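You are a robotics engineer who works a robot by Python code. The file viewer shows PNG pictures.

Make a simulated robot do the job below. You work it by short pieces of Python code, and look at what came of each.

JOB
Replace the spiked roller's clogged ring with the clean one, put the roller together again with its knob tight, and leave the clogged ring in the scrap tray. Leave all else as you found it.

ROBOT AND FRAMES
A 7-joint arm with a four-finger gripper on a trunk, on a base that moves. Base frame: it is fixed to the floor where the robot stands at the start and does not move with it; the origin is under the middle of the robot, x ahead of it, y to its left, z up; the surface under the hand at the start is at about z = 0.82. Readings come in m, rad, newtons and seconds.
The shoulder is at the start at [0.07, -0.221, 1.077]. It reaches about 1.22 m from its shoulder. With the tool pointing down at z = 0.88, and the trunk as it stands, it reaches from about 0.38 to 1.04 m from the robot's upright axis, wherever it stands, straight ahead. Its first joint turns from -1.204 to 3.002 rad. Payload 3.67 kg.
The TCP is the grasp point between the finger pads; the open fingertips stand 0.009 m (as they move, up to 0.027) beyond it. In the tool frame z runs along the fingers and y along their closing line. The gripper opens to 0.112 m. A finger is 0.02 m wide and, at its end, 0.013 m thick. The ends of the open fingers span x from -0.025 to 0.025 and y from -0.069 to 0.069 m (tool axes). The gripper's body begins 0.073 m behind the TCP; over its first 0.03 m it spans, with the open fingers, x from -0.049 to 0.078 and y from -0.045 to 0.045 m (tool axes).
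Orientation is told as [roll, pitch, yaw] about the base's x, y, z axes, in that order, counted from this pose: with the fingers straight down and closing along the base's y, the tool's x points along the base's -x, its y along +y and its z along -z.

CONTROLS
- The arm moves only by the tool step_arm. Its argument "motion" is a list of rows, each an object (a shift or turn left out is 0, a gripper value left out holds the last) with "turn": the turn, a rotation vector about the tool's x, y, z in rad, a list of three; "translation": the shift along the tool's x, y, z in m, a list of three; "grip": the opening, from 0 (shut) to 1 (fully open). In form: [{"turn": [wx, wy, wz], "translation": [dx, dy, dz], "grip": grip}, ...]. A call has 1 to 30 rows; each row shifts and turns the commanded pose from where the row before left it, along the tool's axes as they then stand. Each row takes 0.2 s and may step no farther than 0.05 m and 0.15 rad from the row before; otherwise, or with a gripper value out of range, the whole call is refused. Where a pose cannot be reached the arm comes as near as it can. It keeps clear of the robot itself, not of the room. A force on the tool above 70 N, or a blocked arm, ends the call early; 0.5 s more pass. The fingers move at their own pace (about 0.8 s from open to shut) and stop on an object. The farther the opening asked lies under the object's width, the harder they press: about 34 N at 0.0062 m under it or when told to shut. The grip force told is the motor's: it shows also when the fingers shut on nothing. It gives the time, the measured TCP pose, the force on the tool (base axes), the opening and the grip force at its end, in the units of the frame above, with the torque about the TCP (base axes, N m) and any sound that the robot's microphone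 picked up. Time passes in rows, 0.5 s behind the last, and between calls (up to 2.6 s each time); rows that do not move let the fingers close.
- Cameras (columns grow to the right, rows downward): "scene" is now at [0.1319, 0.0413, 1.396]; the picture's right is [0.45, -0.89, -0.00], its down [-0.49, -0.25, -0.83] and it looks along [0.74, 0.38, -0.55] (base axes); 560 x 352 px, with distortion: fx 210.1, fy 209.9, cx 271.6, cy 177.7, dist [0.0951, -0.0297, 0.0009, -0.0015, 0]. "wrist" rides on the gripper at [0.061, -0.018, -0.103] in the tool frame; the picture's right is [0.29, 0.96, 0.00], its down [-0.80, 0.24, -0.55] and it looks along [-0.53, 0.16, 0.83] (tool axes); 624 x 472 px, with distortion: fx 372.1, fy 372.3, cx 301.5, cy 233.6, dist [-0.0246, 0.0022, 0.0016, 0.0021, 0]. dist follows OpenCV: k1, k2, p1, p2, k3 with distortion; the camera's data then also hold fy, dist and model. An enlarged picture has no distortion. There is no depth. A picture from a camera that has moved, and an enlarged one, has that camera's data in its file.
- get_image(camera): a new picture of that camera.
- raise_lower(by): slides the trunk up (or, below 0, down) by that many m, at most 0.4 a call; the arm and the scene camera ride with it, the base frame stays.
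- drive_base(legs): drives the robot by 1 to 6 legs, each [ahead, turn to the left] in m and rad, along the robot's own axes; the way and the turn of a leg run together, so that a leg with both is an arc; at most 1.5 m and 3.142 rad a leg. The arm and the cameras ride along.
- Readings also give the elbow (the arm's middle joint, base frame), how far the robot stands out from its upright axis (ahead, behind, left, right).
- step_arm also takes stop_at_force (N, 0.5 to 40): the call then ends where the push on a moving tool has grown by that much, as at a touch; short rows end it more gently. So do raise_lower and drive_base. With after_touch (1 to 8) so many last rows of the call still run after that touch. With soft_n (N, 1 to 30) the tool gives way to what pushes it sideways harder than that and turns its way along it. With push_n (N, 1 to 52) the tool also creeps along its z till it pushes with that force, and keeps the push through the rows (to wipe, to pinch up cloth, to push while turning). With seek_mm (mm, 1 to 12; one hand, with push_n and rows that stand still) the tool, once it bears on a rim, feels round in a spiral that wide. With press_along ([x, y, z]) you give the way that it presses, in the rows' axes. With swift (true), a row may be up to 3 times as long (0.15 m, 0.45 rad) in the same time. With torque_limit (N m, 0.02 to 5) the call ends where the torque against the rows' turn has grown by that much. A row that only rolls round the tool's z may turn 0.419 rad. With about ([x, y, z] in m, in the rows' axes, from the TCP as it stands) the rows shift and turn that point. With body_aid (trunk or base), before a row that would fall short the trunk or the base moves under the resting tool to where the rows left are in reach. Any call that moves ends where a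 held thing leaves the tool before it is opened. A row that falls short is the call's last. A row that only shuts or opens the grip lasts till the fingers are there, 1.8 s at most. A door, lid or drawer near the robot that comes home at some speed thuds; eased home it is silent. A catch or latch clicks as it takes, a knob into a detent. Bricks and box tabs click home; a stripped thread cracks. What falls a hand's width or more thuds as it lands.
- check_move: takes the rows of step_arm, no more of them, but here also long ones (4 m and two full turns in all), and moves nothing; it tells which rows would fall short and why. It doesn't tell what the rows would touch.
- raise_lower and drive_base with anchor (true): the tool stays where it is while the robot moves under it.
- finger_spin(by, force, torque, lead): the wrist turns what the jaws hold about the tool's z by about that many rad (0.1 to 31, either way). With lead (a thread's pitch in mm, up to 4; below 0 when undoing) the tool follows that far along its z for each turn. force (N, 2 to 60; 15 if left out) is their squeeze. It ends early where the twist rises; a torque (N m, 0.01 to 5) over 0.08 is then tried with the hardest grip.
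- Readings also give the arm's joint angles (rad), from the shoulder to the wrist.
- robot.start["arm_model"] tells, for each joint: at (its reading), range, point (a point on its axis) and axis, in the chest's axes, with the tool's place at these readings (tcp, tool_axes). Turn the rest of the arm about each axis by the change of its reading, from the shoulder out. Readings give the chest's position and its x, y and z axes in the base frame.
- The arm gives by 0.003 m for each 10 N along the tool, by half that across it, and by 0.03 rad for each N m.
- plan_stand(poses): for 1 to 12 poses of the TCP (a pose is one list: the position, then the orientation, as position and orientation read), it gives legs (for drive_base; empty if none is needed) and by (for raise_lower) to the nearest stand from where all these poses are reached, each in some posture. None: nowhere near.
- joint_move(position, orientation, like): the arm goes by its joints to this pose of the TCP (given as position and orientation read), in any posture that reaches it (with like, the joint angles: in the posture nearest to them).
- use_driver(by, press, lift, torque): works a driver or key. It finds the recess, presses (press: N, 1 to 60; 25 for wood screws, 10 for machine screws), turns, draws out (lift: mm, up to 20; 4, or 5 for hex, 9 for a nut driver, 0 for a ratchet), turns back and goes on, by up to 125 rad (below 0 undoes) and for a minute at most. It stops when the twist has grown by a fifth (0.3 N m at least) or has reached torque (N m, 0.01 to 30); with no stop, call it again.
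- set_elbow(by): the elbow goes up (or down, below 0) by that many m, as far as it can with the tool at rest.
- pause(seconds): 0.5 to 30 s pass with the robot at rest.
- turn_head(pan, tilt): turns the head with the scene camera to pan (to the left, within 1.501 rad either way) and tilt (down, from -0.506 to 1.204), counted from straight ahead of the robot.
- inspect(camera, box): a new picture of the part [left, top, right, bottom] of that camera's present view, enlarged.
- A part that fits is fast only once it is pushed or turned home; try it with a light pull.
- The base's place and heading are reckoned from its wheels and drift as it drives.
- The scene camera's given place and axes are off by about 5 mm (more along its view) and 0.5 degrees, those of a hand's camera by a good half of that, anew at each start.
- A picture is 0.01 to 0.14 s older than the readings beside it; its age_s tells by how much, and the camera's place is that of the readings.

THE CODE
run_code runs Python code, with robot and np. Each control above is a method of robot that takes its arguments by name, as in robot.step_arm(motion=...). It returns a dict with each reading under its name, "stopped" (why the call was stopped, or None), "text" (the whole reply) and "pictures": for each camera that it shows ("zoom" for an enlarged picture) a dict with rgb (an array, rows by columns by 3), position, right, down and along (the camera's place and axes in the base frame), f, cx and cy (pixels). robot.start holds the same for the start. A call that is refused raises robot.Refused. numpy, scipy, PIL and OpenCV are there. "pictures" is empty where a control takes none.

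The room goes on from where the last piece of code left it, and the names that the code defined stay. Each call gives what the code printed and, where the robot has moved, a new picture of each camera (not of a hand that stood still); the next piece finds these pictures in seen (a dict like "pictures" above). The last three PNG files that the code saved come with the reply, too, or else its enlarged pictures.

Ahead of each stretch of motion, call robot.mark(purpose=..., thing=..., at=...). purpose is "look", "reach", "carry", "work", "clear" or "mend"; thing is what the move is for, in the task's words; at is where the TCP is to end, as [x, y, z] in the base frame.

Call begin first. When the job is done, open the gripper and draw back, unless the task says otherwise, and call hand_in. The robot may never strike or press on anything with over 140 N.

Request:
begin()

```text
The code runs in /workdir/runs/start0.
time: 0.0
position: [0.6372, -0.0899, 1.2754]
orientation: [0.0, 0.0, -0.001]
force: [0.4, 0.2, -0.1]
moment: [0.03, 0.02, 0.0]
opening: 0.112
grip_force: 0.0
joint angles: [2.957, 0.112, 0.374, 1.691, -0.175, -1.321, 0.396]
elbow: [0.1981, -0.267, 1.5793]
trunk travel left (down, up): [-0.525, 0.315]
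robot x, y, heading: [-0.0007, -0.0006, 0.003]
stands out: [0.696, 0.28, 0.3, 0.343]
chest position: [-0.0002, 0.0004, 1.0772]
chest axes: [[1.0, 0.0, -0.0001], [0.0, 1.0, 0.0003], [0.0001, -0.0003, 1.0]]
head pan, tilt: [0.471, 0.586]
at 0 s; pictures: scene, wrist
```

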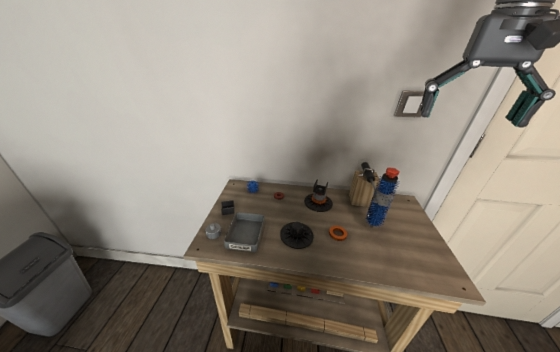

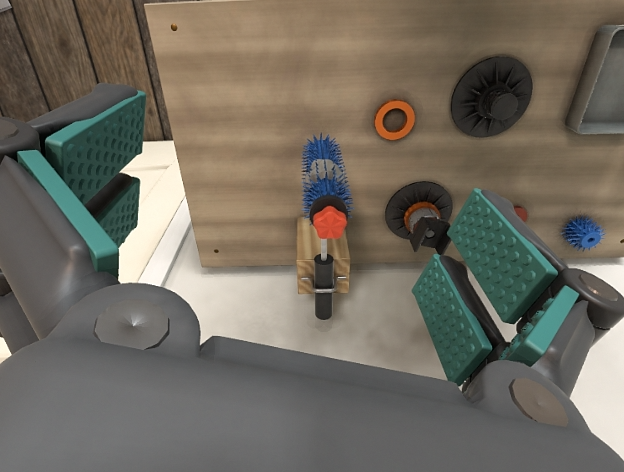

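```python
import numpy as np, cv2
from PIL import Image
print(robot.start.keys())
print(robot.start['arm_model'])
for k,v in robot.start['pictures'].items():
    print(k,{a:b for a,b in v.items() if a!='rgb'})
def save(p,name):
    Image.fromarray(np.asarray(p['rgb']).astype(np.uint8)).save(name)
r=robot.inspect(camera='scene',box=[340,150,420,240]); save(r['pictures']['zoom'],'a.png'); print(r['text'])
print({a:b for a,b in r['pictures']['zoom'].items() if a!='rgb'})
r=robot.inspect(camera='scene',box=[190,165,360,265]); save(r['pictures']['zoom'],'b.png')
r=robot.inspect(camera='wrist',box=[260,120,400,330]); save(r['pictures']['zoom'],'c.png')
```

```text
dict_keys(['stopped', 'text', 'time', 'position', 'orientation', 'force', 'moment', 'opening', 'grip_force', 'joint angles', 'elbow', 'trunk travel left (down, up)', 'robot x, y, heading', 'stands out', 'chest position', 'chest axes', 'head pan, tilt', 'pictures', 'arm_model'])
{'at': [2.95729, 0.111, 0.37367, 1.69053, -0.17471, -1.32139, 0.39567], 'range': [[-1.15192, 2.96706], [-0.40143, 2.56563], [-2.56563, 2.56563], [0.03491, 2.51327], [-2.86234, 2.86234], [-2.00713, 2.00713], [-3.00197, 3.00197]], 'point': [[0.0699, -0.1359, 0.0001], [0.0699, -0.2212, 0.0001], [0.0983, -0.2385, 0.1526], [0.1982, -0.2654, 0.5034], [0.3462, -0.2105, 0.5005], [0.6381, -0.0887, 0.42], [0.6382, -0.0887, 0.365]], 'axis': [[0.0, -1.0, 0.0003], [0.9831, 0.0, -0.1831], [0.182, -0.1106, 0.9771], [-0.34, 0.9253, 0.168], [0.8943, 0.3733, -0.2465], [0.3853, -0.9228, 0.0004], [0.0004, -0.0003, -1.0]], 'slides': [False, False, False, False, False, False, False], 'tcp': [0.6382, -0.0887, 0.1985], 'tool_axes': [[-1.0, 0.0001, -0.0004], [0.0001, 1.0, -0.0003], [0.0004, -0.0003, -1.0]]}
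scene {'position': array([0.1319, 0.0413, 1.396 ]), 'right': array([ 4.542e-01, -8.909e-01, -3.000e-04]), 'down': array([-0.4928, -0.251 , -0.8331]), 'along': array([ 0.7422,  0.3786, -0.553 ]), 'f': 210.1, 'cx': 271.6, 'cy': 177.7, 'fy': 209.9, 'dist': array([ 0.0951, -0.0297,  0.0009, -0.0015,  0.    ]), 'model': 'radial', 'age_s': 0.121}
wrist {'position': array([ 0.5765, -0.1069,  1.3792]), 'right': array([-0.2883,  0.9575,  0.0012]), 'down': array([0.7971, 0.2392, 0.5545]), 'along': array([ 0.5306,  0.1608, -0.8322]), 'f': 372.1, 'cx': 301.5, 'cy': 233.6, 'fy': 372.3, 'dist': array([-0.0246,  0.0022,  0.0016,  0.0021,  0.    ]), 'model': 'radial', 'age_s': 0.116}
3.94 times; it has an f, cx and cy of its own
{'position': array([0.1319, 0.0413, 1.396 ]), 'right': array([ 4.542e-01, -8.909e-01, -3.000e-04]), 'down': array([-0.4928, -0.251 , -0.8331]), 'along': array([ 0.7422,  0.3786, -0.553 ]), 'f': 828.5, 'cx': -135.6, 'cy': 108.2, 'age_s': 0.121}
at 0 s; pictures: a.png, b.png, c.png
```

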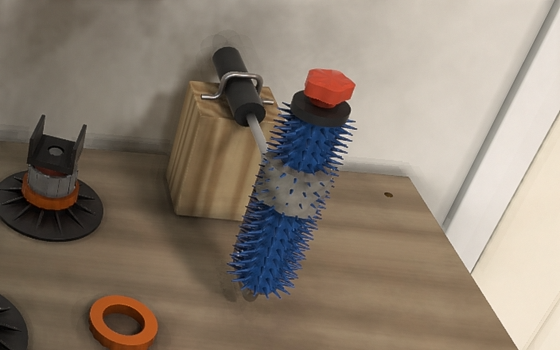

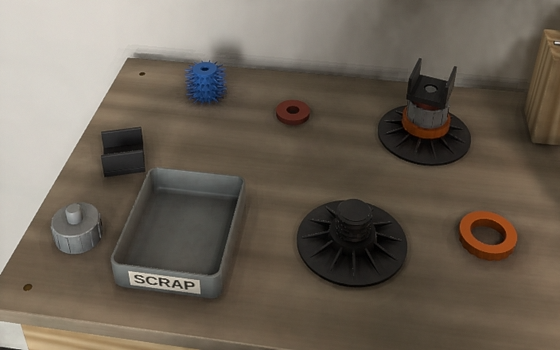

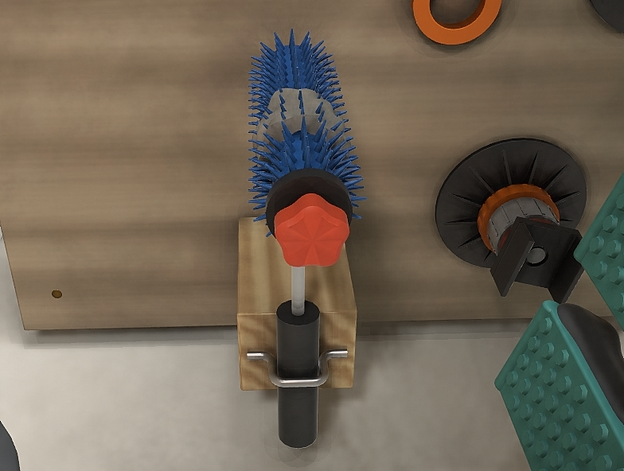

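```python
Z={}
def zoom(cam,box,name):
    r=robot.inspect(camera=cam,box=box); p=r['pictures']['zoom']; Z[name]=p; save(p,name+'.png'); print(name,p['rgb'].shape,p['f'],p['cx'],p['cy']); return p
zoom('scene',[355,160,415,205],'s1')
zoom('scene',[350,185,410,235],'s2')
zoom('wrist',[285,165,375,250],'w1')
```

```text
s1 (350, 560, 3) 1655.6 -591.4 137.9
s2 (350, 560, 3) 1491.4 -470.0 -50.0
w1 (471, 624, 3) 2059.6 154.3 380.2
at 0 s; pictures: s1.png, s2.png, w1.png
```

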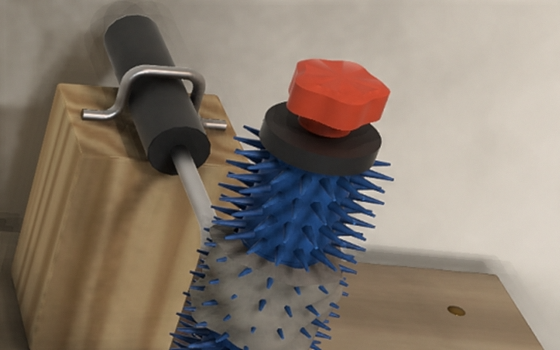

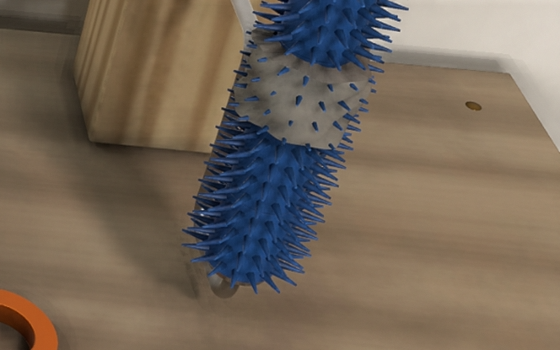

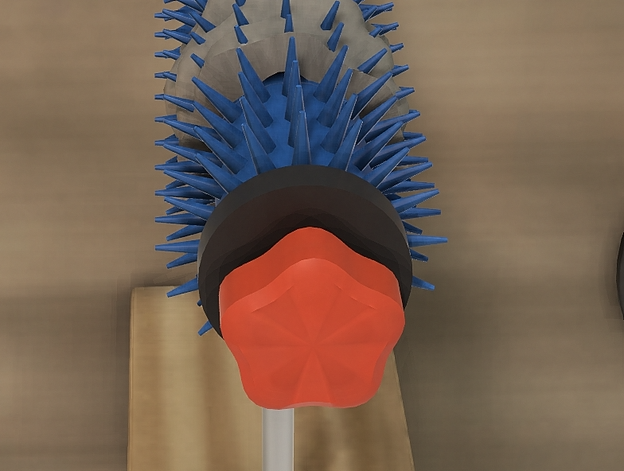

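```python
zoom('scene',[230,170,290,208],'s3')
zoom('wrist',[540,195,624,265],'w2')
zoom('wrist',[280,120,370,200],'w3')
```

```text
s3 (350, 560, 3) 1937.8 386.2 71.2
w2 (471, 624, 3) 2469.6 -1567.7 262.7
w3 (471, 624, 3) 2181.0 174.3 668.0
at 0 s; pictures: s3.png, w2.png, w3.png
```

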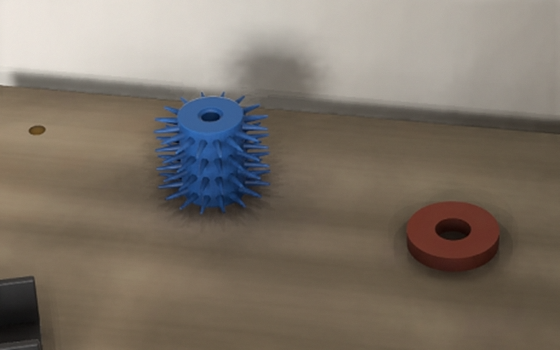

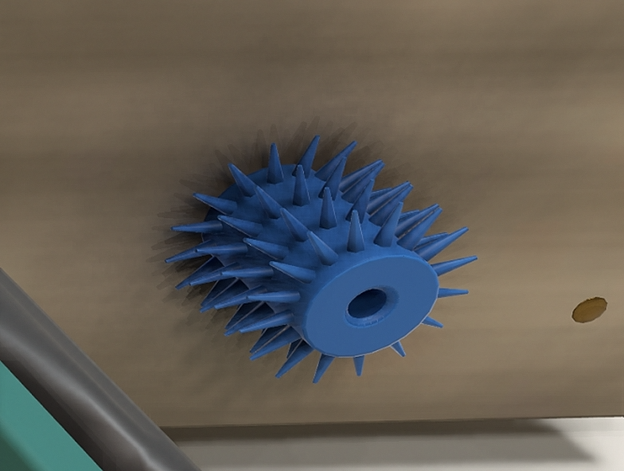

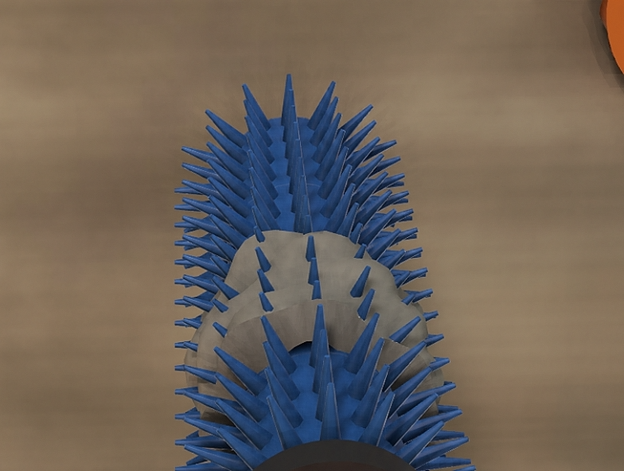

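```python
def ray(p,uv):
    u,v=uv
    if 'dist' in p and p['dist'] is not None:
        K=np.array([[p['f'],0,p['cx']],[0,p.get('fy',p['f']),p['cy']],[0,0,1]])
        x,y=cv2.undistortPoints(np.array([[[u,v]]],float),K,np.array(p['dist'])).ravel()
    else:
        x=(u-p['cx'])/p['f']; y=(v-p['cy'])/p['f']
    d=x*np.array(p['right'])+y*np.array(p['down'])+np.array(p['along'])
    return np.array(p['position']),d/np.linalg.norm(d)
def tri(*obs):
    A=np.zeros((3,3));b=np.zeros(3);R=[]
    for p,uv in obs:
        o,d=ray(p,uv);M=np.eye(3)-np.outer(d,d);A+=M;b+=M@o;R.append((o,M))
    x=np.linalg.solve(A,b)
    return x.round(4),[round(float(np.linalg.norm(M@(x-o))),4) for o,M in R]
def onz(p,uv,z):
    o,d=ray(p,uv);return (o+d*(z-o[2])/d[2])
def proj(p,X):
    d=np.array(X)-np.array(p['position'])
    c=np.array([d@np.array(p['right']),d@np.array(p['down']),d@np.array(p['along'])])
    x,y=c[0]/c[2],c[1]/c[2]
    if 'dist' in p and p['dist'] is not None:
        k1,k2,p1,p2,k3=p['dist'];r2=x*x+y*y;k=1+k1*r2+k2*r2*r2
        x,y=x*k+2*p1*x*y+p2*(r2+2*x*x),y*k+p1*(r2+2*y*y)+2*p2*x*y
    return np.array([p['cx']+p['f']*x,p['cy']+p.get('fy',p['f'])*y])
print('knob top',tri((Z['s1'],(340,83)),(Z['w1'],(313,345))))
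print('clean top',tri((Z['s3'],(210,116)),(Z['w2'],(372,304))))
print('table hole',tri((Z['s3'],(37,130)),(Z['w2'],(590,310))))
zoom('wrist',[180,220,260,280],'w4')
zoom('wrist',[360,40,560,190],'w5')
zoom('scene',[180,160,500,340],'s4')
```

```text
knob top (array([ 0.7536, -0.0263,  1.0754]), [0.0027, 0.0027])
clean top (array([0.7745, 0.465 , 0.8643]), [0.0017, 0.0017])
table hole (array([0.7756, 0.5721, 0.821 ]), [0.0017, 0.0017])
w4 (471, 624, 3) 2882.3 945.8 108.6
w5 (471, 624, 3) 1139.5 -179.2 604.2
s4 (350, 560, 3) 385.9 165.0 49.0
at 0 s; pictures: w4.png, w5.png, s4.png
```

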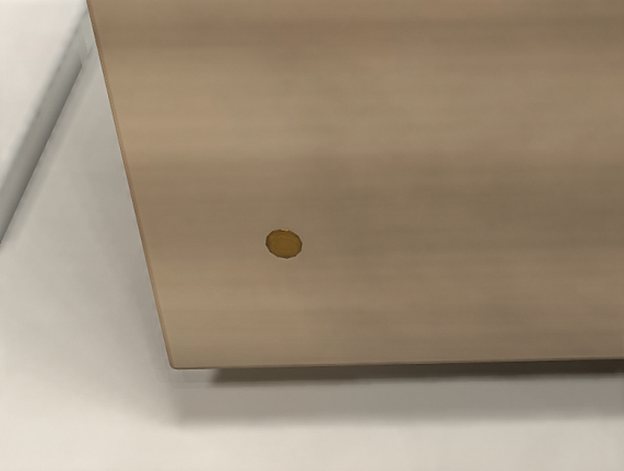

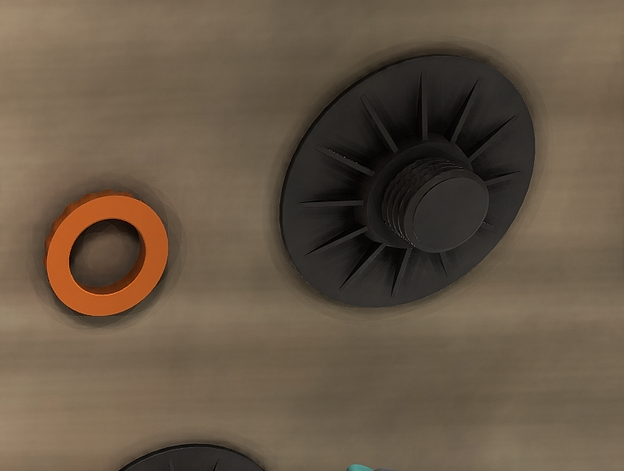

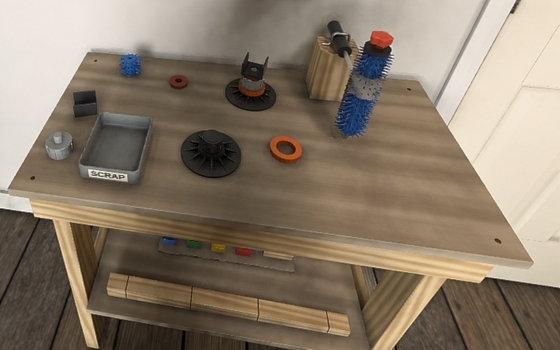

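```python
def circ(c,r,n=72):
    t=np.linspace(0,2*np.pi,n+1);return np.array([[c[0]+r*np.cos(a),c[1]+r*np.sin(a),c[2]] for a in t])
def overlay(p,curves,name,scale=2):
    im=cv2.resize(np.asarray(p['rgb']).astype(np.uint8),None,fx=scale,fy=scale,interpolation=cv2.INTER_CUBIC)
    cols=[(0,255,0),(255,255,0),(0,255,255),(255,0,255),(255,255,255),(255,128,0)]
    for i,c in enumerate(curves):
        uv=np.array([(proj(p,x)+0.5)*scale-0.5 for x in c])
        cv2.polylines(im,[(uv*16).astype(np.int32)],False,cols[i%6],1,cv2.LINE_AA,4)
    Image.fromarray(im).save(name)
ax=np.array([0.7536,-0.0263])
cur=[circ([*ax,1.0754],0.017),circ([*ax,1.054],0.02),circ([*ax,1.046],0.02),circ([*ax,1.001],0.015),circ([*ax,0.956],0.024),circ([*ax,0.866],0.015),np.array([[*ax,z] for z in (0.82,1.08)])]
zoom('scene',[335,160,435,235],'s5')
zoom('wrist',[260,125,390,250],'w6')
overlay(Z['s5'],cur,'o1.png');overlay(Z['w6'],cur,'o2.png');overlay(Z['s1'],cur,'o3.png')
W0=robot.start['pictures']['wrist'];S0=robot.start['pictures']['scene']
print('table corners',[onz(Z['s4'],uv,0.82).round(3) for uv in [(90,52),(425,80),(532,262),(9,190)]])
print('tray',[onz(Z['s4'],uv,0.85).round(3) for uv in [(100,114),(152,118),(138,173),(79,167)]])
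print('orange',onz(Z['s4'],(286,147),0.83),'ped',onz(Z['s4'],(211,155),0.825),'ped2',onz(Z['s4'],(250,94),0.825),'washer',onz(Z['s4'],(179,81),0.828))
print('block',[onz(Z['s4'],uv,0.82).round(3) for uv in [(309,98),(345,102)]])
```

```text
s5 (350, 560, 3) 992.6 -238.7 83.0
w6 (471, 624, 3) 1398.1 223.6 409.4
table corners [array([0.801, 0.607, 0.82 ]), array([ 1.069, -0.183,  0.82 ]), array([ 0.645, -0.304,  0.82 ]), array([0.386, 0.476, 0.82 ])]
tray [array([0.591, 0.424, 0.85 ]), array([0.629, 0.324, 0.85 ]), array([0.499, 0.281, 0.85 ]), array([0.463, 0.38 , 0.85 ])]
orange [0.69405608 0.06758733 0.83      ] ped [0.61461012 0.18988455 0.825     ] ped2 [0.82107041 0.17574574 0.825     ] washer [0.78729605 0.33846472 0.828     ]
block [array([0.874, 0.054, 0.82 ]), array([ 0.897, -0.02 ,  0.82 ])]
at 0 s; pictures: o1.png, o2.png, o3.png
```

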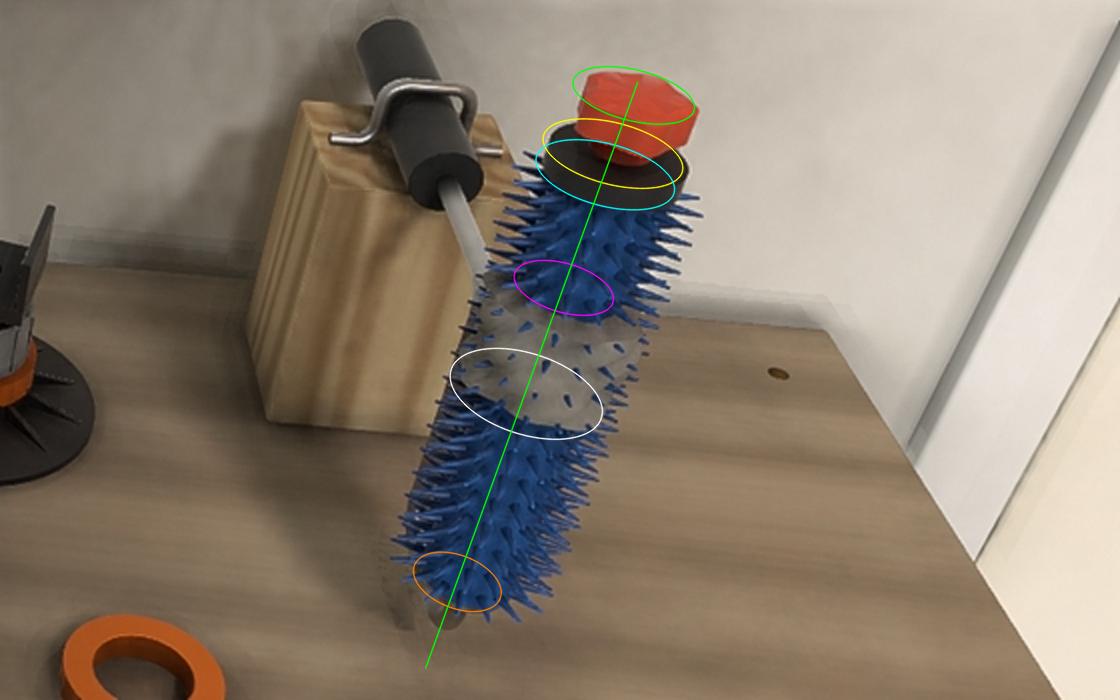

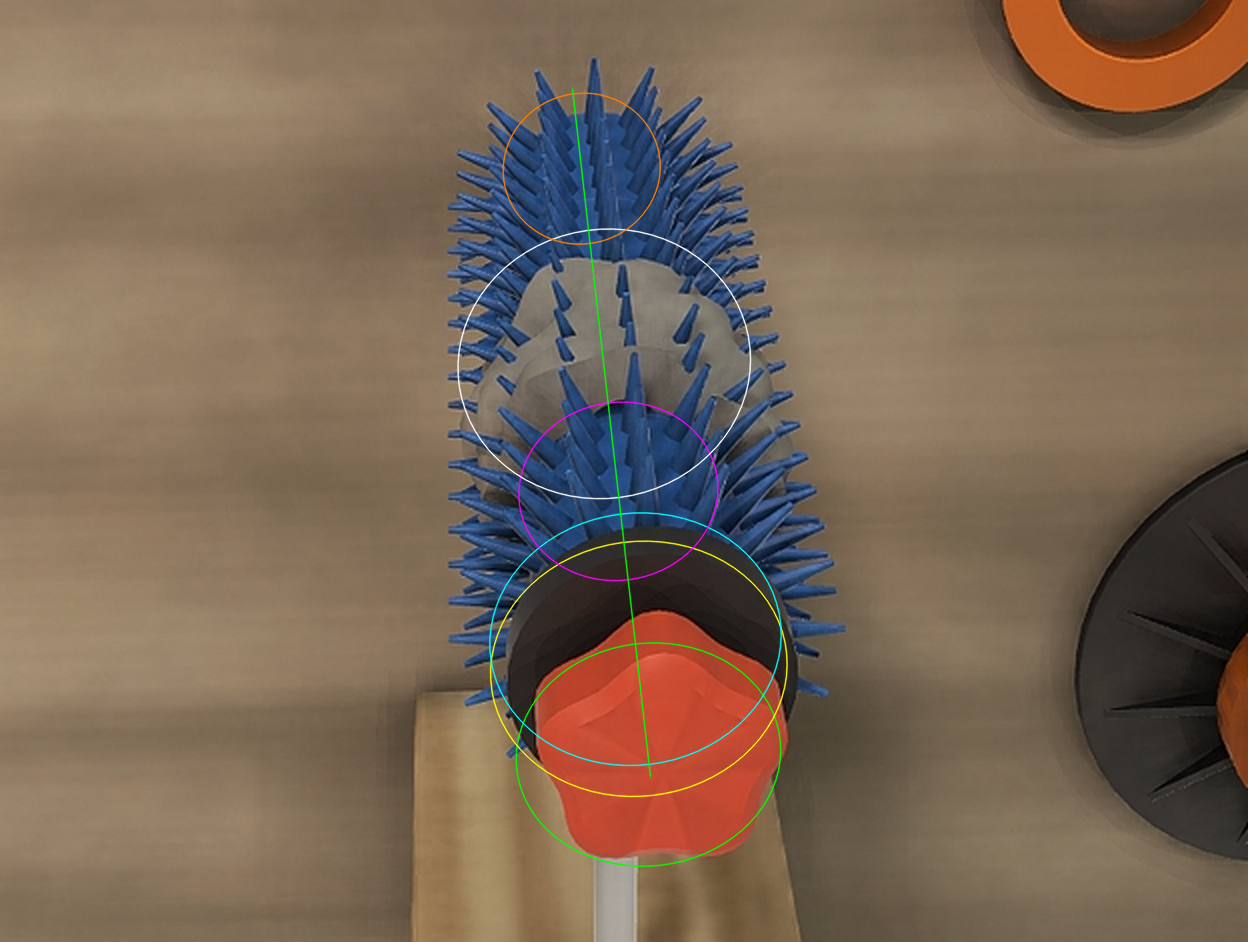

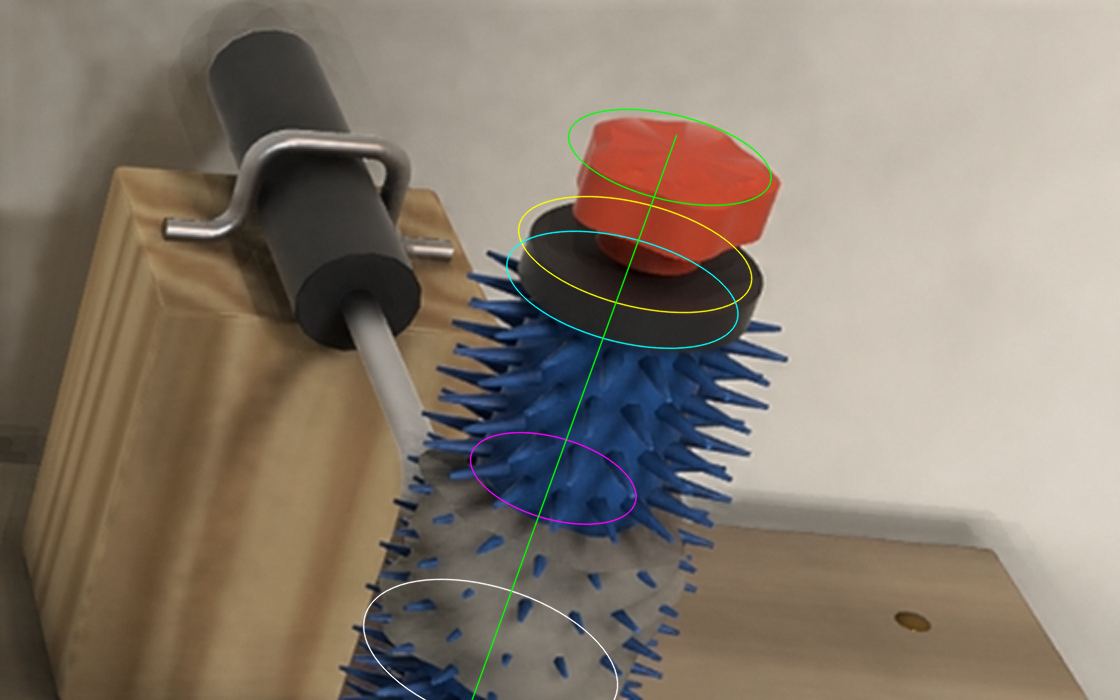

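```python
from scipy.spatial.transform import Rotation as Rot, Slerp
R0=np.diag([-1.,1,-1])
def Rof(rpy): return Rot.from_euler('xyz',rpy).as_matrix()@R0
def rpyof(R): return Rot.from_matrix(R@R0).as_euler('xyz')
def rowto(p,R,p2,R2,grip=None):
    r={'translation':(R.T@(np.array(p2)-np.array(p))).tolist(),'turn':Rot.from_matrix(R.T@R2).as_rotvec().tolist()}
    if grip is not None: r['grip']=float(grip)
    return r
def chk(p,R,poses):
    rows=[]
    for q,o in poses:
        R2=Rof(o);rows.append(rowto(p,R,q,R2));p,R=np.array(q),R2
    return robot.check_move(motion=rows)
last=robot.start
p0=np.array(last['position']);Rc=Rof(last['orientation'])
for yaw in (0,0.3,0.6,0.9):
    r=chk(p0,Rc,[([0.754,-0.026,1.09],[0,0,yaw]),([0.754,-0.026,1.0],[0,0,yaw]),([0.754,-0.026,1.15],[0,0,yaw]),([0.55,0.35,0.97],[0,0,yaw]),([0.55,0.35,0.87],[0,0,yaw]),([0.55,0.35,0.95],[0,0,yaw]),([0.775,0.465,0.95],[0,0,yaw]),([0.775,0.465,0.86],[0,0,yaw]),([0.775,0.465,1.0],[0,0,yaw]),([0.754,-0.026,1.15],[0,0,yaw])])
    print(yaw,r['text'])
print(robot.plan_stand(poses=[[0.754,-0.026,1.15,0,0,0.3],[0.775,0.465,0.86,0,0,0.3],[0.62,-0.08,0.84,0,0,0.3]])['text'])
zoom('scene',[410,0,560,135],'g1')
```

```text
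0 would fall short: row 7, 8, 9 (row 7: joint 2 at its end (1 is at the shoulder); short by 0.037 m and 0.0 rad; another posture of the arm reaches the last pose; with body_aid the robot looks for a place from which the rows are in reach)
0.3 would fall short: row 7, 8, 9 (row 7: joint 2 at its end (1 is at the shoulder); short by 0.037 m and 0.0 rad; another posture of the arm reaches the last pose; with body_aid the robot looks for a place from which the rows are in reach)
0.6 would fall short: row 7, 8, 9 (row 7: joint 2 at its end (1 is at the shoulder); short by 0.037 m and 0.0 rad; another posture of the arm reaches the last pose; with body_aid the robot looks for a place from which the rows are in reach)
0.9 would fall short: row 7, 8, 9 (row 7: joint 2 at its end (1 is at the shoulder); short by 0.036 m and 0.0 rad; another posture of the arm reaches the last pose; with body_aid the robot looks for a place from which the rows are in reach)
legs: [[0.0, 0.785], [0.2121, 0.0], [0.0, -0.785]]
by: 0.0
g1 (350, 560, 3) 570.1 -193.6 458.9
at 0 s; pictures: scene, wrist, g1.png
```

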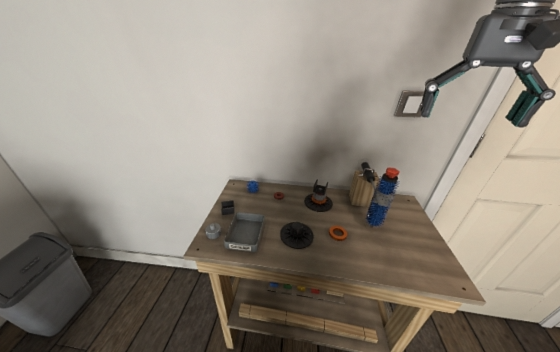

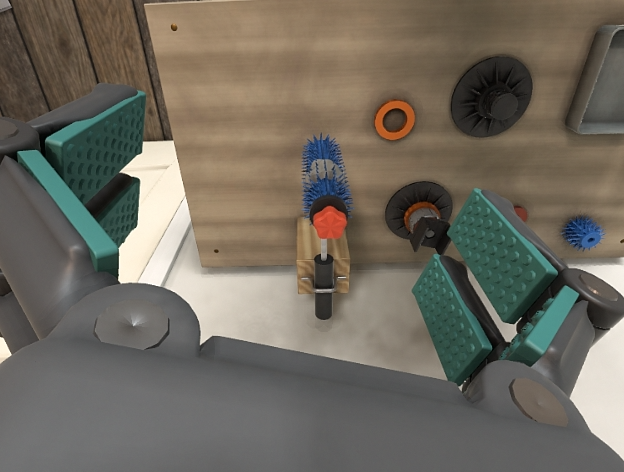

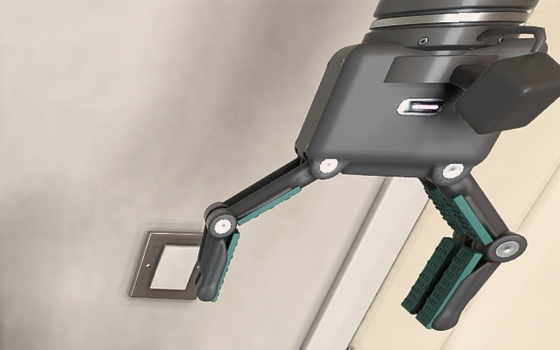

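```python
def rz(a): return Rot.from_euler('z',a).as_matrix()
for th,fw in ((0.15,0),(0.2,0),(0.3,0),(0.4,0),(0.3,0.06)):
    yaw=0.32
    P=[[0.754,-0.026,1.09],[0.754,-0.026,1.0],[0.754,-0.026,1.15],[0.62,-0.1,0.85],[0.55,0.35,0.97],[0.55,0.35,0.87],[0.55,0.35,0.95],[0.79,0.48,0.95],[0.79,0.48,0.85],[0.79,0.48,1.0],[0.754,-0.026,1.15]]
    sh=np.array([np.cos(th/2),np.sin(th/2),0])*fw
    r=chk(p0,Rc,[(rz(-th)@(np.array(q)-sh),[0,0,yaw-th]) for q in P])
    print(th,fw,r['text'])
```

```text
0.15 0 every row is in reach
0.2 0 every row is in reach
0.3 0 every row is in reach
0.4 0 every row is in reach
0.3 0.06 every row is in reach
at 0 s; pictures: scene, wrist
```

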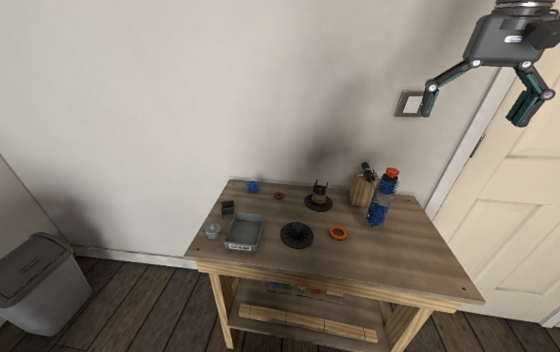

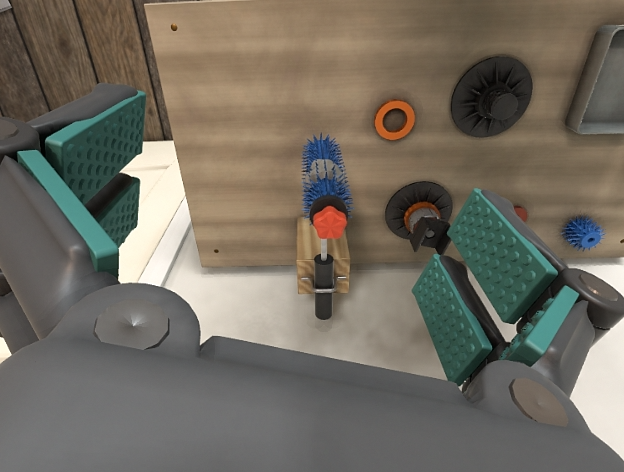

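```python
robot.mark(purpose='reach',thing="roller's knob",at=[0.754,-0.026,1.085])
last=robot.drive_base(legs=[[0,0.23]]);print(last['text'])
```

```text
time: 1.3
position: [0.6412, 0.0598, 1.2744]
orientation: [0.0, -0.001, 0.233]
force: [0.3, -0.2, 0.4]
moment: [0.01, 0.01, 0.03]
opening: 0.112
grip_force: 0.1
joint angles: [2.957, 0.11, 0.374, 1.691, -0.175, -1.321, 0.396]
elbow: [0.2528, -0.2118, 1.5828]
trunk travel left (down, up): [-0.525, 0.315]
robot x, y, heading: [-0.0026, -0.0014, 0.229]
stands out: [0.695, 0.28, 0.3, 0.343]
chest position: [-0.0001, -0.0001, 1.0772]
chest axes: [[0.9733, 0.2296, 0.0001], [-0.2296, 0.9733, 0.0008], [0.0001, -0.0008, 1.0]]
head pan, tilt: [0.471, 0.586]
at 1 s; pictures: scene, wrist
```

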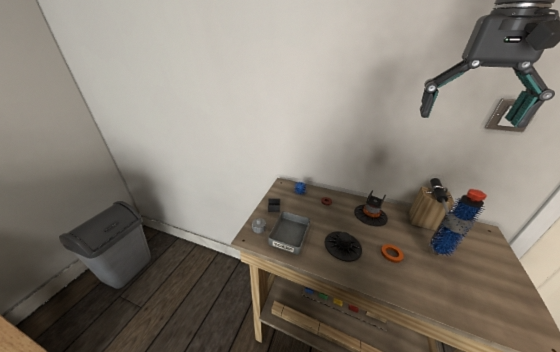

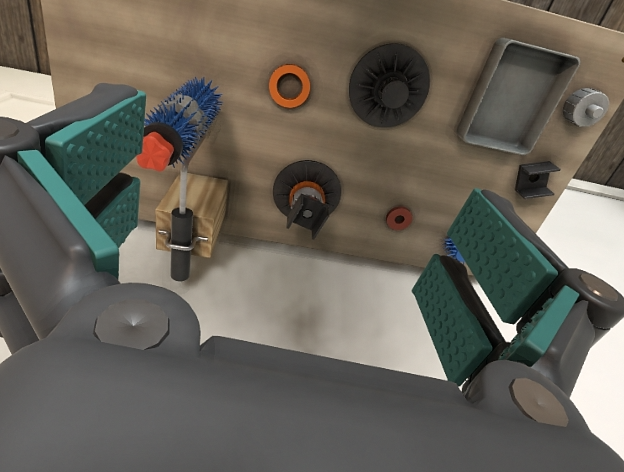

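```python
POSE={}
def zoom(cam,box,name):
    r=robot.inspect(camera=cam,box=box); p=r['pictures']['zoom']; Z[name]=p; save(p,name+'.png')
    POSE[name]=(np.array(last['position']),Rof(last['orientation']))
    print(name,p['rgb'].shape,p['f'],p['cx'],p['cy']); return p
for n in ('w1','w2','w3','w4','w5','w6'): POSE[n]=(np.array(robot.start['position']),Rof(robot.start['orientation']))
zoom('wrist',[125,105,215,185],'w7')
zoom('wrist',[440,30,624,165],'w8')
zoom('scene',[425,175,505,260],'s6')
```

```text
w7 (471, 624, 3) 2151.6 1079.8 752.9
w8 (471, 624, 3) 1220.6 -455.4 691.0
s6 (350, 560, 3) 904.0 -507.8 11.8
at 1 s; pictures: w7.png, w8.png, s6.png
```

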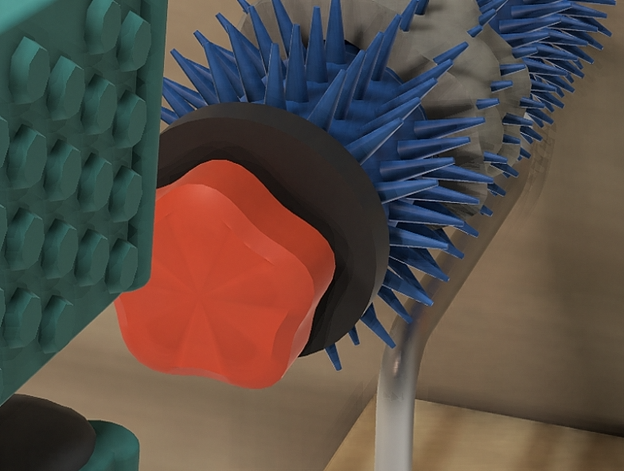

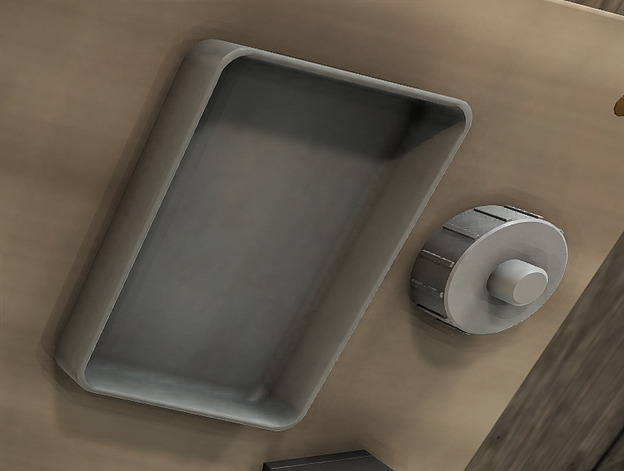

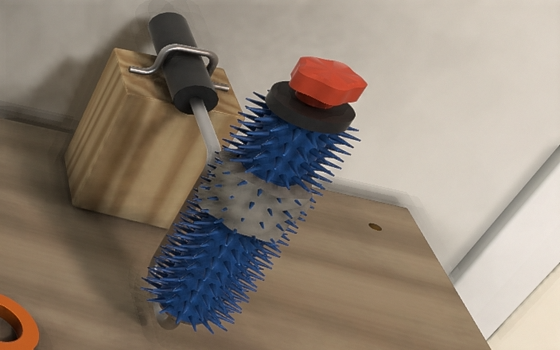

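```python
k,_=tri((Z['w1'],(314,349)),(Z['w7'],(195,290)));print(k,_)
for uv in [(312,259),(404,318),(368,402),(256,402),(221,315)]:
    q=onz(Z['w1'],uv,k[2]-0.002)-k;print(np.hypot(q[0],q[1]).round(4),np.degrees(np.arctan2(q[1],q[0])).round(1))
print(tri((Z['s6'],(330,73)),(Z['w7'],(195,290))))
print('tray',[onz(Z['w8'],uv,0.85).round(3) for uv in [(232,42),(478,103),(292,436),(74,388)]])
```

```text
[ 0.7514 -0.0249  1.0811] [0.0009, 0.0009]
0.0157 -159.0
0.0156 121.5
0.0167 53.2
0.0166 -19.3
0.0169 -89.0
(array([ 0.7538, -0.0285,  1.0748]), [0.0027, 0.0027])
tray [array([0.499, 0.283, 0.85 ]), array([0.465, 0.384, 0.85 ]), array([0.598, 0.43 , 0.85 ]), array([0.631, 0.328, 0.85 ])]
at 1 s; pictures: none, as the robot has not moved
```

```python
def cur(): return np.array(last['position'],float),Rof(last['orientation'])
def path_rows(wps,R2=None,grip=None,step=0.04,astep=0.12,start=None,blend=0.03,grip_from=0.0,ease=True,minrows=1):
    p,R=start if start is not None else cur()
    if R2 is None: R2=R
    pts=[p]+[np.array(w,float) for w in wps]
    dense=[pts[0]]
    for i in range(1,len(pts)-1):
        a,b,c=pts[i-1],pts[i],pts[i+1]
        d=min(blend,0.5*np.linalg.norm(b-a),0.5*np.linalg.norm(c-b))
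        s=b+(a-b)/np.linalg.norm(a-b)*d;e=b+(c-b)/np.linalg.norm(c-b)*d
        for t in np.linspace(0,1,12): dense.append((1-t)**2*s+2*t*(1-t)*b+t*t*e)
    dense.append(pts[-1]);dense=np.array(dense)
    s=np.r_[0,np.cumsum(np.linalg.norm(np.diff(dense,axis=0),axis=1)+1e-9)];L=s[-1]
    ang=np.linalg.norm(Rot.from_matrix(R.T@R2).as_rotvec())
    n=max(minrows,int(np.ceil(max(L/step,ang/astep))))
    w=np.ones(n)
    if ease and n>=3: w=np.r_[0.5,np.ones(n-1),0.65,0.3]
    u=np.cumsum(w)/w.sum()
    sl=Slerp([0,1],Rot.from_matrix([R,R2]))
    rows=[];pp,RR=p,R
    for t in u:
        t=min(t,1.0)
        q=np.array([np.interp(t*L,s,dense[:,j]) for j in range(3)]);Rq=sl(t).as_matrix()
        rows.append(rowto(pp,RR,q,Rq,grip if (grip is not None and t>=grip_from) else None));pp,RR=q,Rq
    return rows
def show(r):
    print('t',r['time'],'pos',r['position'],'ori',r['orientation'],'F',r['force'],'M',r['moment'],'open',r['opening'],'gf',r['grip_force'],'stopped',r['stopped'])
    known=('time','position','orientation','force:','moment','opening','grip_force','elbow','trunk','robot x','stands','chest','head')
    for l in r['text'].split('\n'):
        if not l.startswith(known): print('   ',l)
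def do(rows,**kw):
    global last
    last=robot.step_arm(motion=rows,**kw);show(last);return last
YAW=0.32;RD=Rof([0,0,YAW])
robot.mark(purpose='reach',thing="roller's knob",at=[0.752,-0.026,1.088])
do(path_rows([[0.752,-0.026,1.19],[0.752,-0.026,1.135]],RD,grip=0.5,blend=0.05))
zoom('wrist',[200,110,420,280],'w9')
zoom('scene',[430,130,530,230],'s7')
```

```text
t 3.4 pos [0.7513, -0.0279, 1.1382] ori [0.005, 0.0, 0.312] F [0.0, 0.3, 0.1] M [0.0, -0.06, 0.01] open 0.0559 gf 0.1 stopped None
    joint angles: [2.754, 0.218, 0.26, 1.703, -0.325, -1.124, 0.229]
    joints allow a turn about the tool's z of: [2.094, -3.84]
w9 (471, 624, 3) 1025.7 289.1 343.0
s7 (350, 560, 3) 765.9 -437.8 167.3
at 3 s; pictures: scene, wrist, w9.png, s7.png
```

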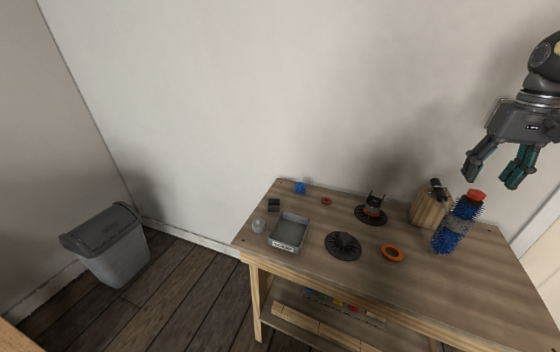

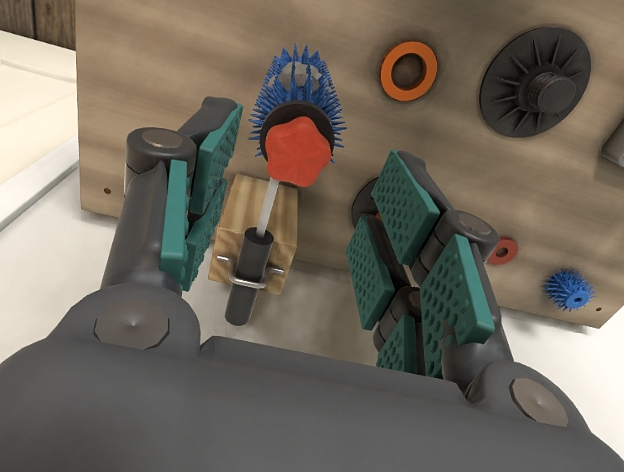

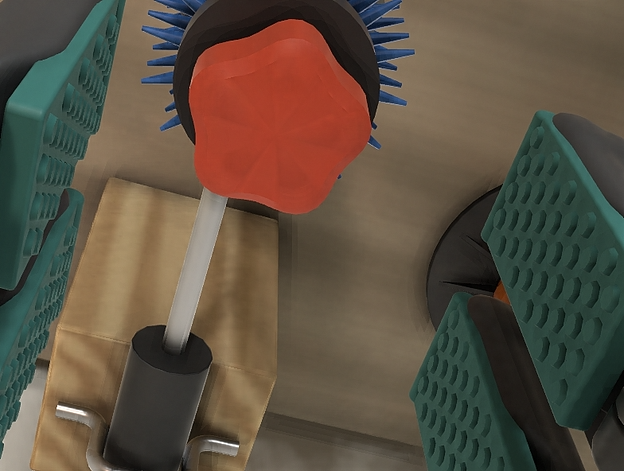

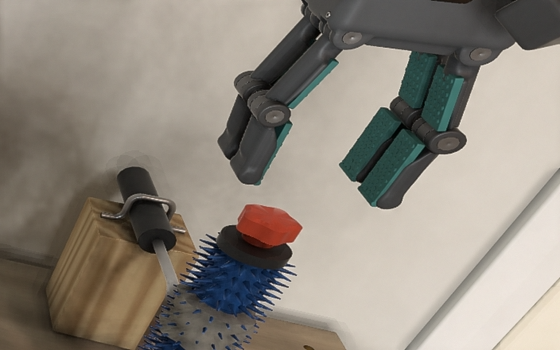

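```python
def camax(p): return np.array([p['right'],p['down'],p['along']]).T
Rs=Rof(robot.start['orientation']);ps=np.array(robot.start['position'])
print(Rs.T@(W0['position']-ps));print(Rs.T@camax(W0))
p,R=cur();print(R.T@(Z['w9']['position']-p));print(R.T@camax(Z['w9']))
print(R.T@(seen['wrist']['position']-p))
W1=seen['wrist'];POSE['W1']=cur();Z['W1']=W1
zoom('wrist',[240,90,360,195],'w10')
zoom('wrist',[130,85,290,305],'w11')
zoom('wrist',[335,140,505,345],'w12')
```

```text
[ 0.06068297 -0.01706069 -0.1038    ]
[[ 0.28925736 -0.7968604  -0.53043893]
 [ 0.95721122  0.23999698  0.16133052]
 [-0.0012     -0.5545      0.8322    ]]
[ 0.06095773 -0.01712566 -0.10288691]
[[ 0.29132146 -0.79527748 -0.53158991]
 [ 0.95660693  0.24379331  0.15946357]
 [ 0.00268305 -0.55498798  0.83190771]]
[ 0.06095773 -0.01712566 -0.10288691]
w10 (471, 624, 3) 1655.0 319.5 642.7
w11 (471, 624, 3) 788.4 508.3 319.1
w12 (471, 624, 3) 850.2 39.9 215.7
at 3 s; pictures: w10.png, w11.png, w12.png
```

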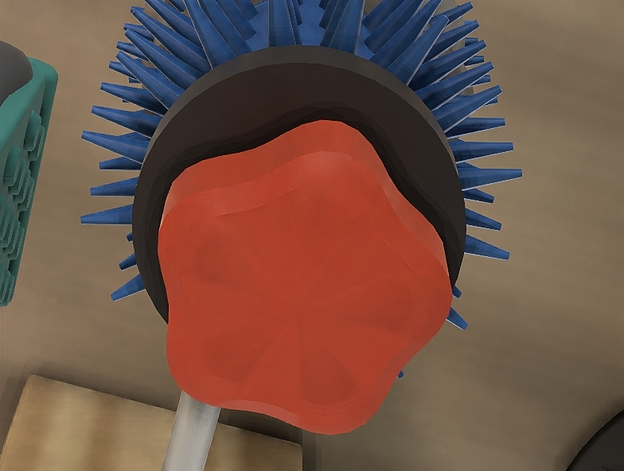

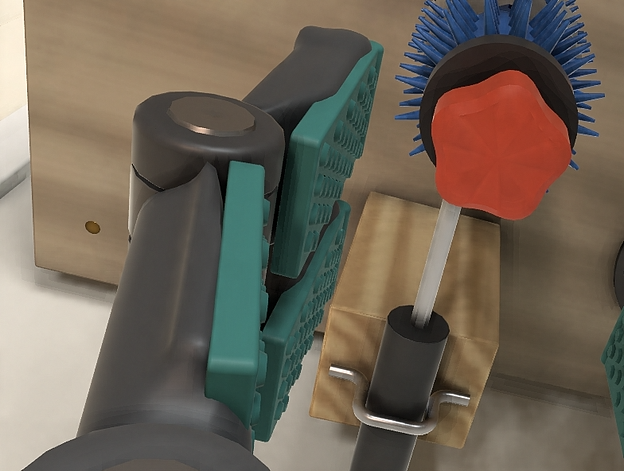

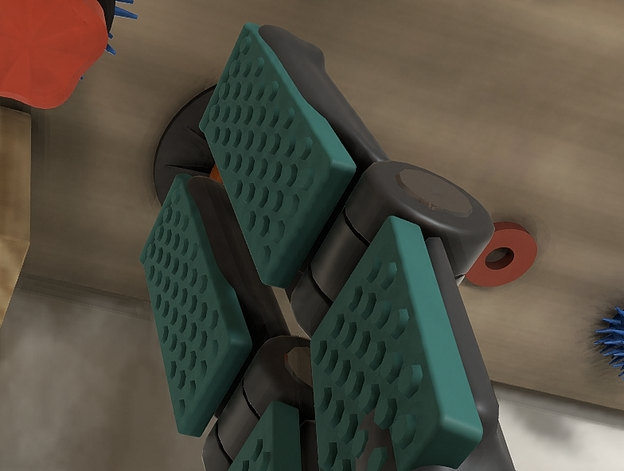

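```python
from scipy.optimize import least_squares
tc0=np.array([0.061,-0.0175,-0.103])
Rn=np.array([[0.29,0.96,0.0],[-0.80,0.24,-0.55],[-0.53,0.16,0.83]]).T
Rn=Rot.from_matrix(Rs.T@camax(W0)+R.T@camax(Z['w9'])).as_matrix() if False else None
U,_,Vt=np.linalg.svd(Rs.T@camax(W0)+R.T@camax(Z['w9']));Rn=U@Vt
def toolcam(p,dx):
    Rc=Rot.from_rotvec(dx[3:6]).as_matrix()@Rn
    q=dict(p);q['position']=tc0+dx[:3];q['right'],q['down'],q['along']=Rc.T;return q
obs=[('w12',1,1,0,(249,24)),('w12',1,2,0,(199,126)),('w12',1,2,1,(268,286)),('w12',1,1,1,(336,175)),
('w12',1,-2,0,(177,176)),('w12',1,-1,0,(139,256)),('w12',1,-1,1,(181,435)),('w12',1,-2,1,(235,346)),
('w11',-1,1,0,(383,45)),('w11',-1,2,0,(361,155)),('w11',-1,2,1,(295,277)),('w11',-1,1,1,(320,146)),
('w11',-1,-2,0,(349,205)),('w11',-1,-2,1,(280,343)),('w11',-1,-1,1,(269,440))]
def res(x):
    dx=x[:6];xo,xi,ht,hb,zt,zb=x[6:12];r=[]
    for n,s,ix,b,uv in obs:
        X=[np.sign(ix)*(xo if abs(ix)==1 else xi),s*(hb if b else ht),zb if b else zt]
        r+=list((proj(toolcam(Z[n],dx),X)-uv)/2)
    r+=list(dx[:3]/0.002)+list(dx[3:]/0.004)+[(xo-0.0245)/0.001,(ht-0.028)/0.002]
    return np.array(r)
s=least_squares(res,np.r_[np.zeros(6),0.025,0.005,0.028,0.028,0.025,-0.01],x_scale=0.001)
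print(s.x.round(4));print((s.fun*2).round(1));print(np.sqrt(np.diag(np.linalg.inv(s.jac.T@s.jac))).round(4))
print(tri((Z['w1'],(314,349)),(Z['w7'],(195,290)),(Z['w10'],(298,308))))
print(tri((Z['w1'],(314,349)),(Z['w10'],(298,308))))
print(tri((Z['w7'],(195,290)),(Z['w10'],(298,308))))
```

```text
[ 0.0011 -0.0012 -0.     -0.0021 -0.0025 -0.0038  0.0236  0.0052  0.0276
  0.0294  0.0259 -0.0175]
[-2.1  3.1  2.2 -0.5 -0.4  1.5  0.2 -5.2  0.8 -0.1  1.7 -0.2  0.5  0.1
 -1.4 -0.3  1.   2.5  0.6 -3.2 -0.4  1.6 -1.3 -0.1  1.2 -0.2  2.8  0.2
 -4.1  1.3  1.1 -1.2 -0.  -1.  -1.3 -1.9 -1.7 -0.4]
[0.0015 0.0006 0.002  0.0027 0.0035 0.0023 0.0006 0.0002 0.0007 0.0007
 0.0038 0.0029]
(array([ 0.7542, -0.0253,  1.077 ]), [0.0016, 0.0014, 0.0015])
(array([ 0.7549, -0.0251,  1.0772]), [0.0014, 0.0014])
(array([ 0.7559, -0.0259,  1.0727]), [0.0008, 0.0008])
at 3 s; pictures: none, as the robot has not moved
```

```python
DX=s.x[:6].copy()
def corr(p,dx=None):
    dx=DX if dx is None else dx
    Rt=camax(p)@Rn.T;pt=np.array(p['position'])-Rt@tc0
    q=dict(p);q['position']=pt+Rt@(tc0+dx[:3]);q['right'],q['down'],q['along']=(Rt@Rot.from_rotvec(dx[3:6]).as_matrix()@Rn).T
    return q
def toolof(p):
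    Rt=camax(p)@Rn.T;return np.array(p['position'])-Rt@tc0,Rt
print(tri((corr(Z['w1']),(314,349)),(corr(Z['w7']),(195,290)),(corr(Z['w10']),(298,308))))
# disc top edge points
dpts={'w10':[(300,63),(220,84),(165,130),(137,190),(134,240),(150,300),(380,80),(435,128),(462,190),(466,230)],
      'w7':[(230,118),(180,127),(300,137),(350,185),(375,250),(365,305),(330,345)],
      'w1':[(305,178),(250,194),(210,235),(198,280),(205,320),(360,195),(400,235),(412,280)]}
def rs(x):
    r=[]
    for n,L in dpts.items():
        for uv in L:
            q=onz(corr(Z[n]),uv,x[2]);r.append((np.hypot(q[0]-x[0],q[1]-x[1])-x[3])*1000)
    return r
f=least_squares(rs,[0.754,-0.026,1.054,0.02],x_scale=0.001);print(f.x.round(4),np.round(f.fun,1))
c=f.x
kk=tri((corr(Z['w1']),(314,349)),(corr(Z['w7']),(195,290)),(corr(Z['w10']),(298,308)))[0]
cur_=[circ(kk,0.0165),circ(kk-[0,0,0.013],0.0165),circ(c[:3],c[3]),circ(c[:3]-[0,0,0.008],c[3])]
overlay(corr(Z['w10']),cur_,'o1.png');
zoom('scene',[458,180,498,216],'s8')
overlay(Z['s8'],cur_,'o2.png')
```

```text
(array([ 0.754 , -0.0255,  1.0769]), [0.002, 0.0011, 0.0019])
[ 0.7557 -0.025   1.0511  0.02  ] [ 0.5  0.8  1.1  1.1  1.   1.   0.2 -0.6 -1.3 -1.5  0.1 -0.2  0.7  0.3
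 -0.1 -0.6 -0.5  0.5 -0.7 -2.  -2.  -0.8  0.3  0.9  1.9]
s8 (350, 560, 3) 2142.8 -1711.9 -20.2
at 3 s; pictures: o1.png, s8.png, o2.png
```

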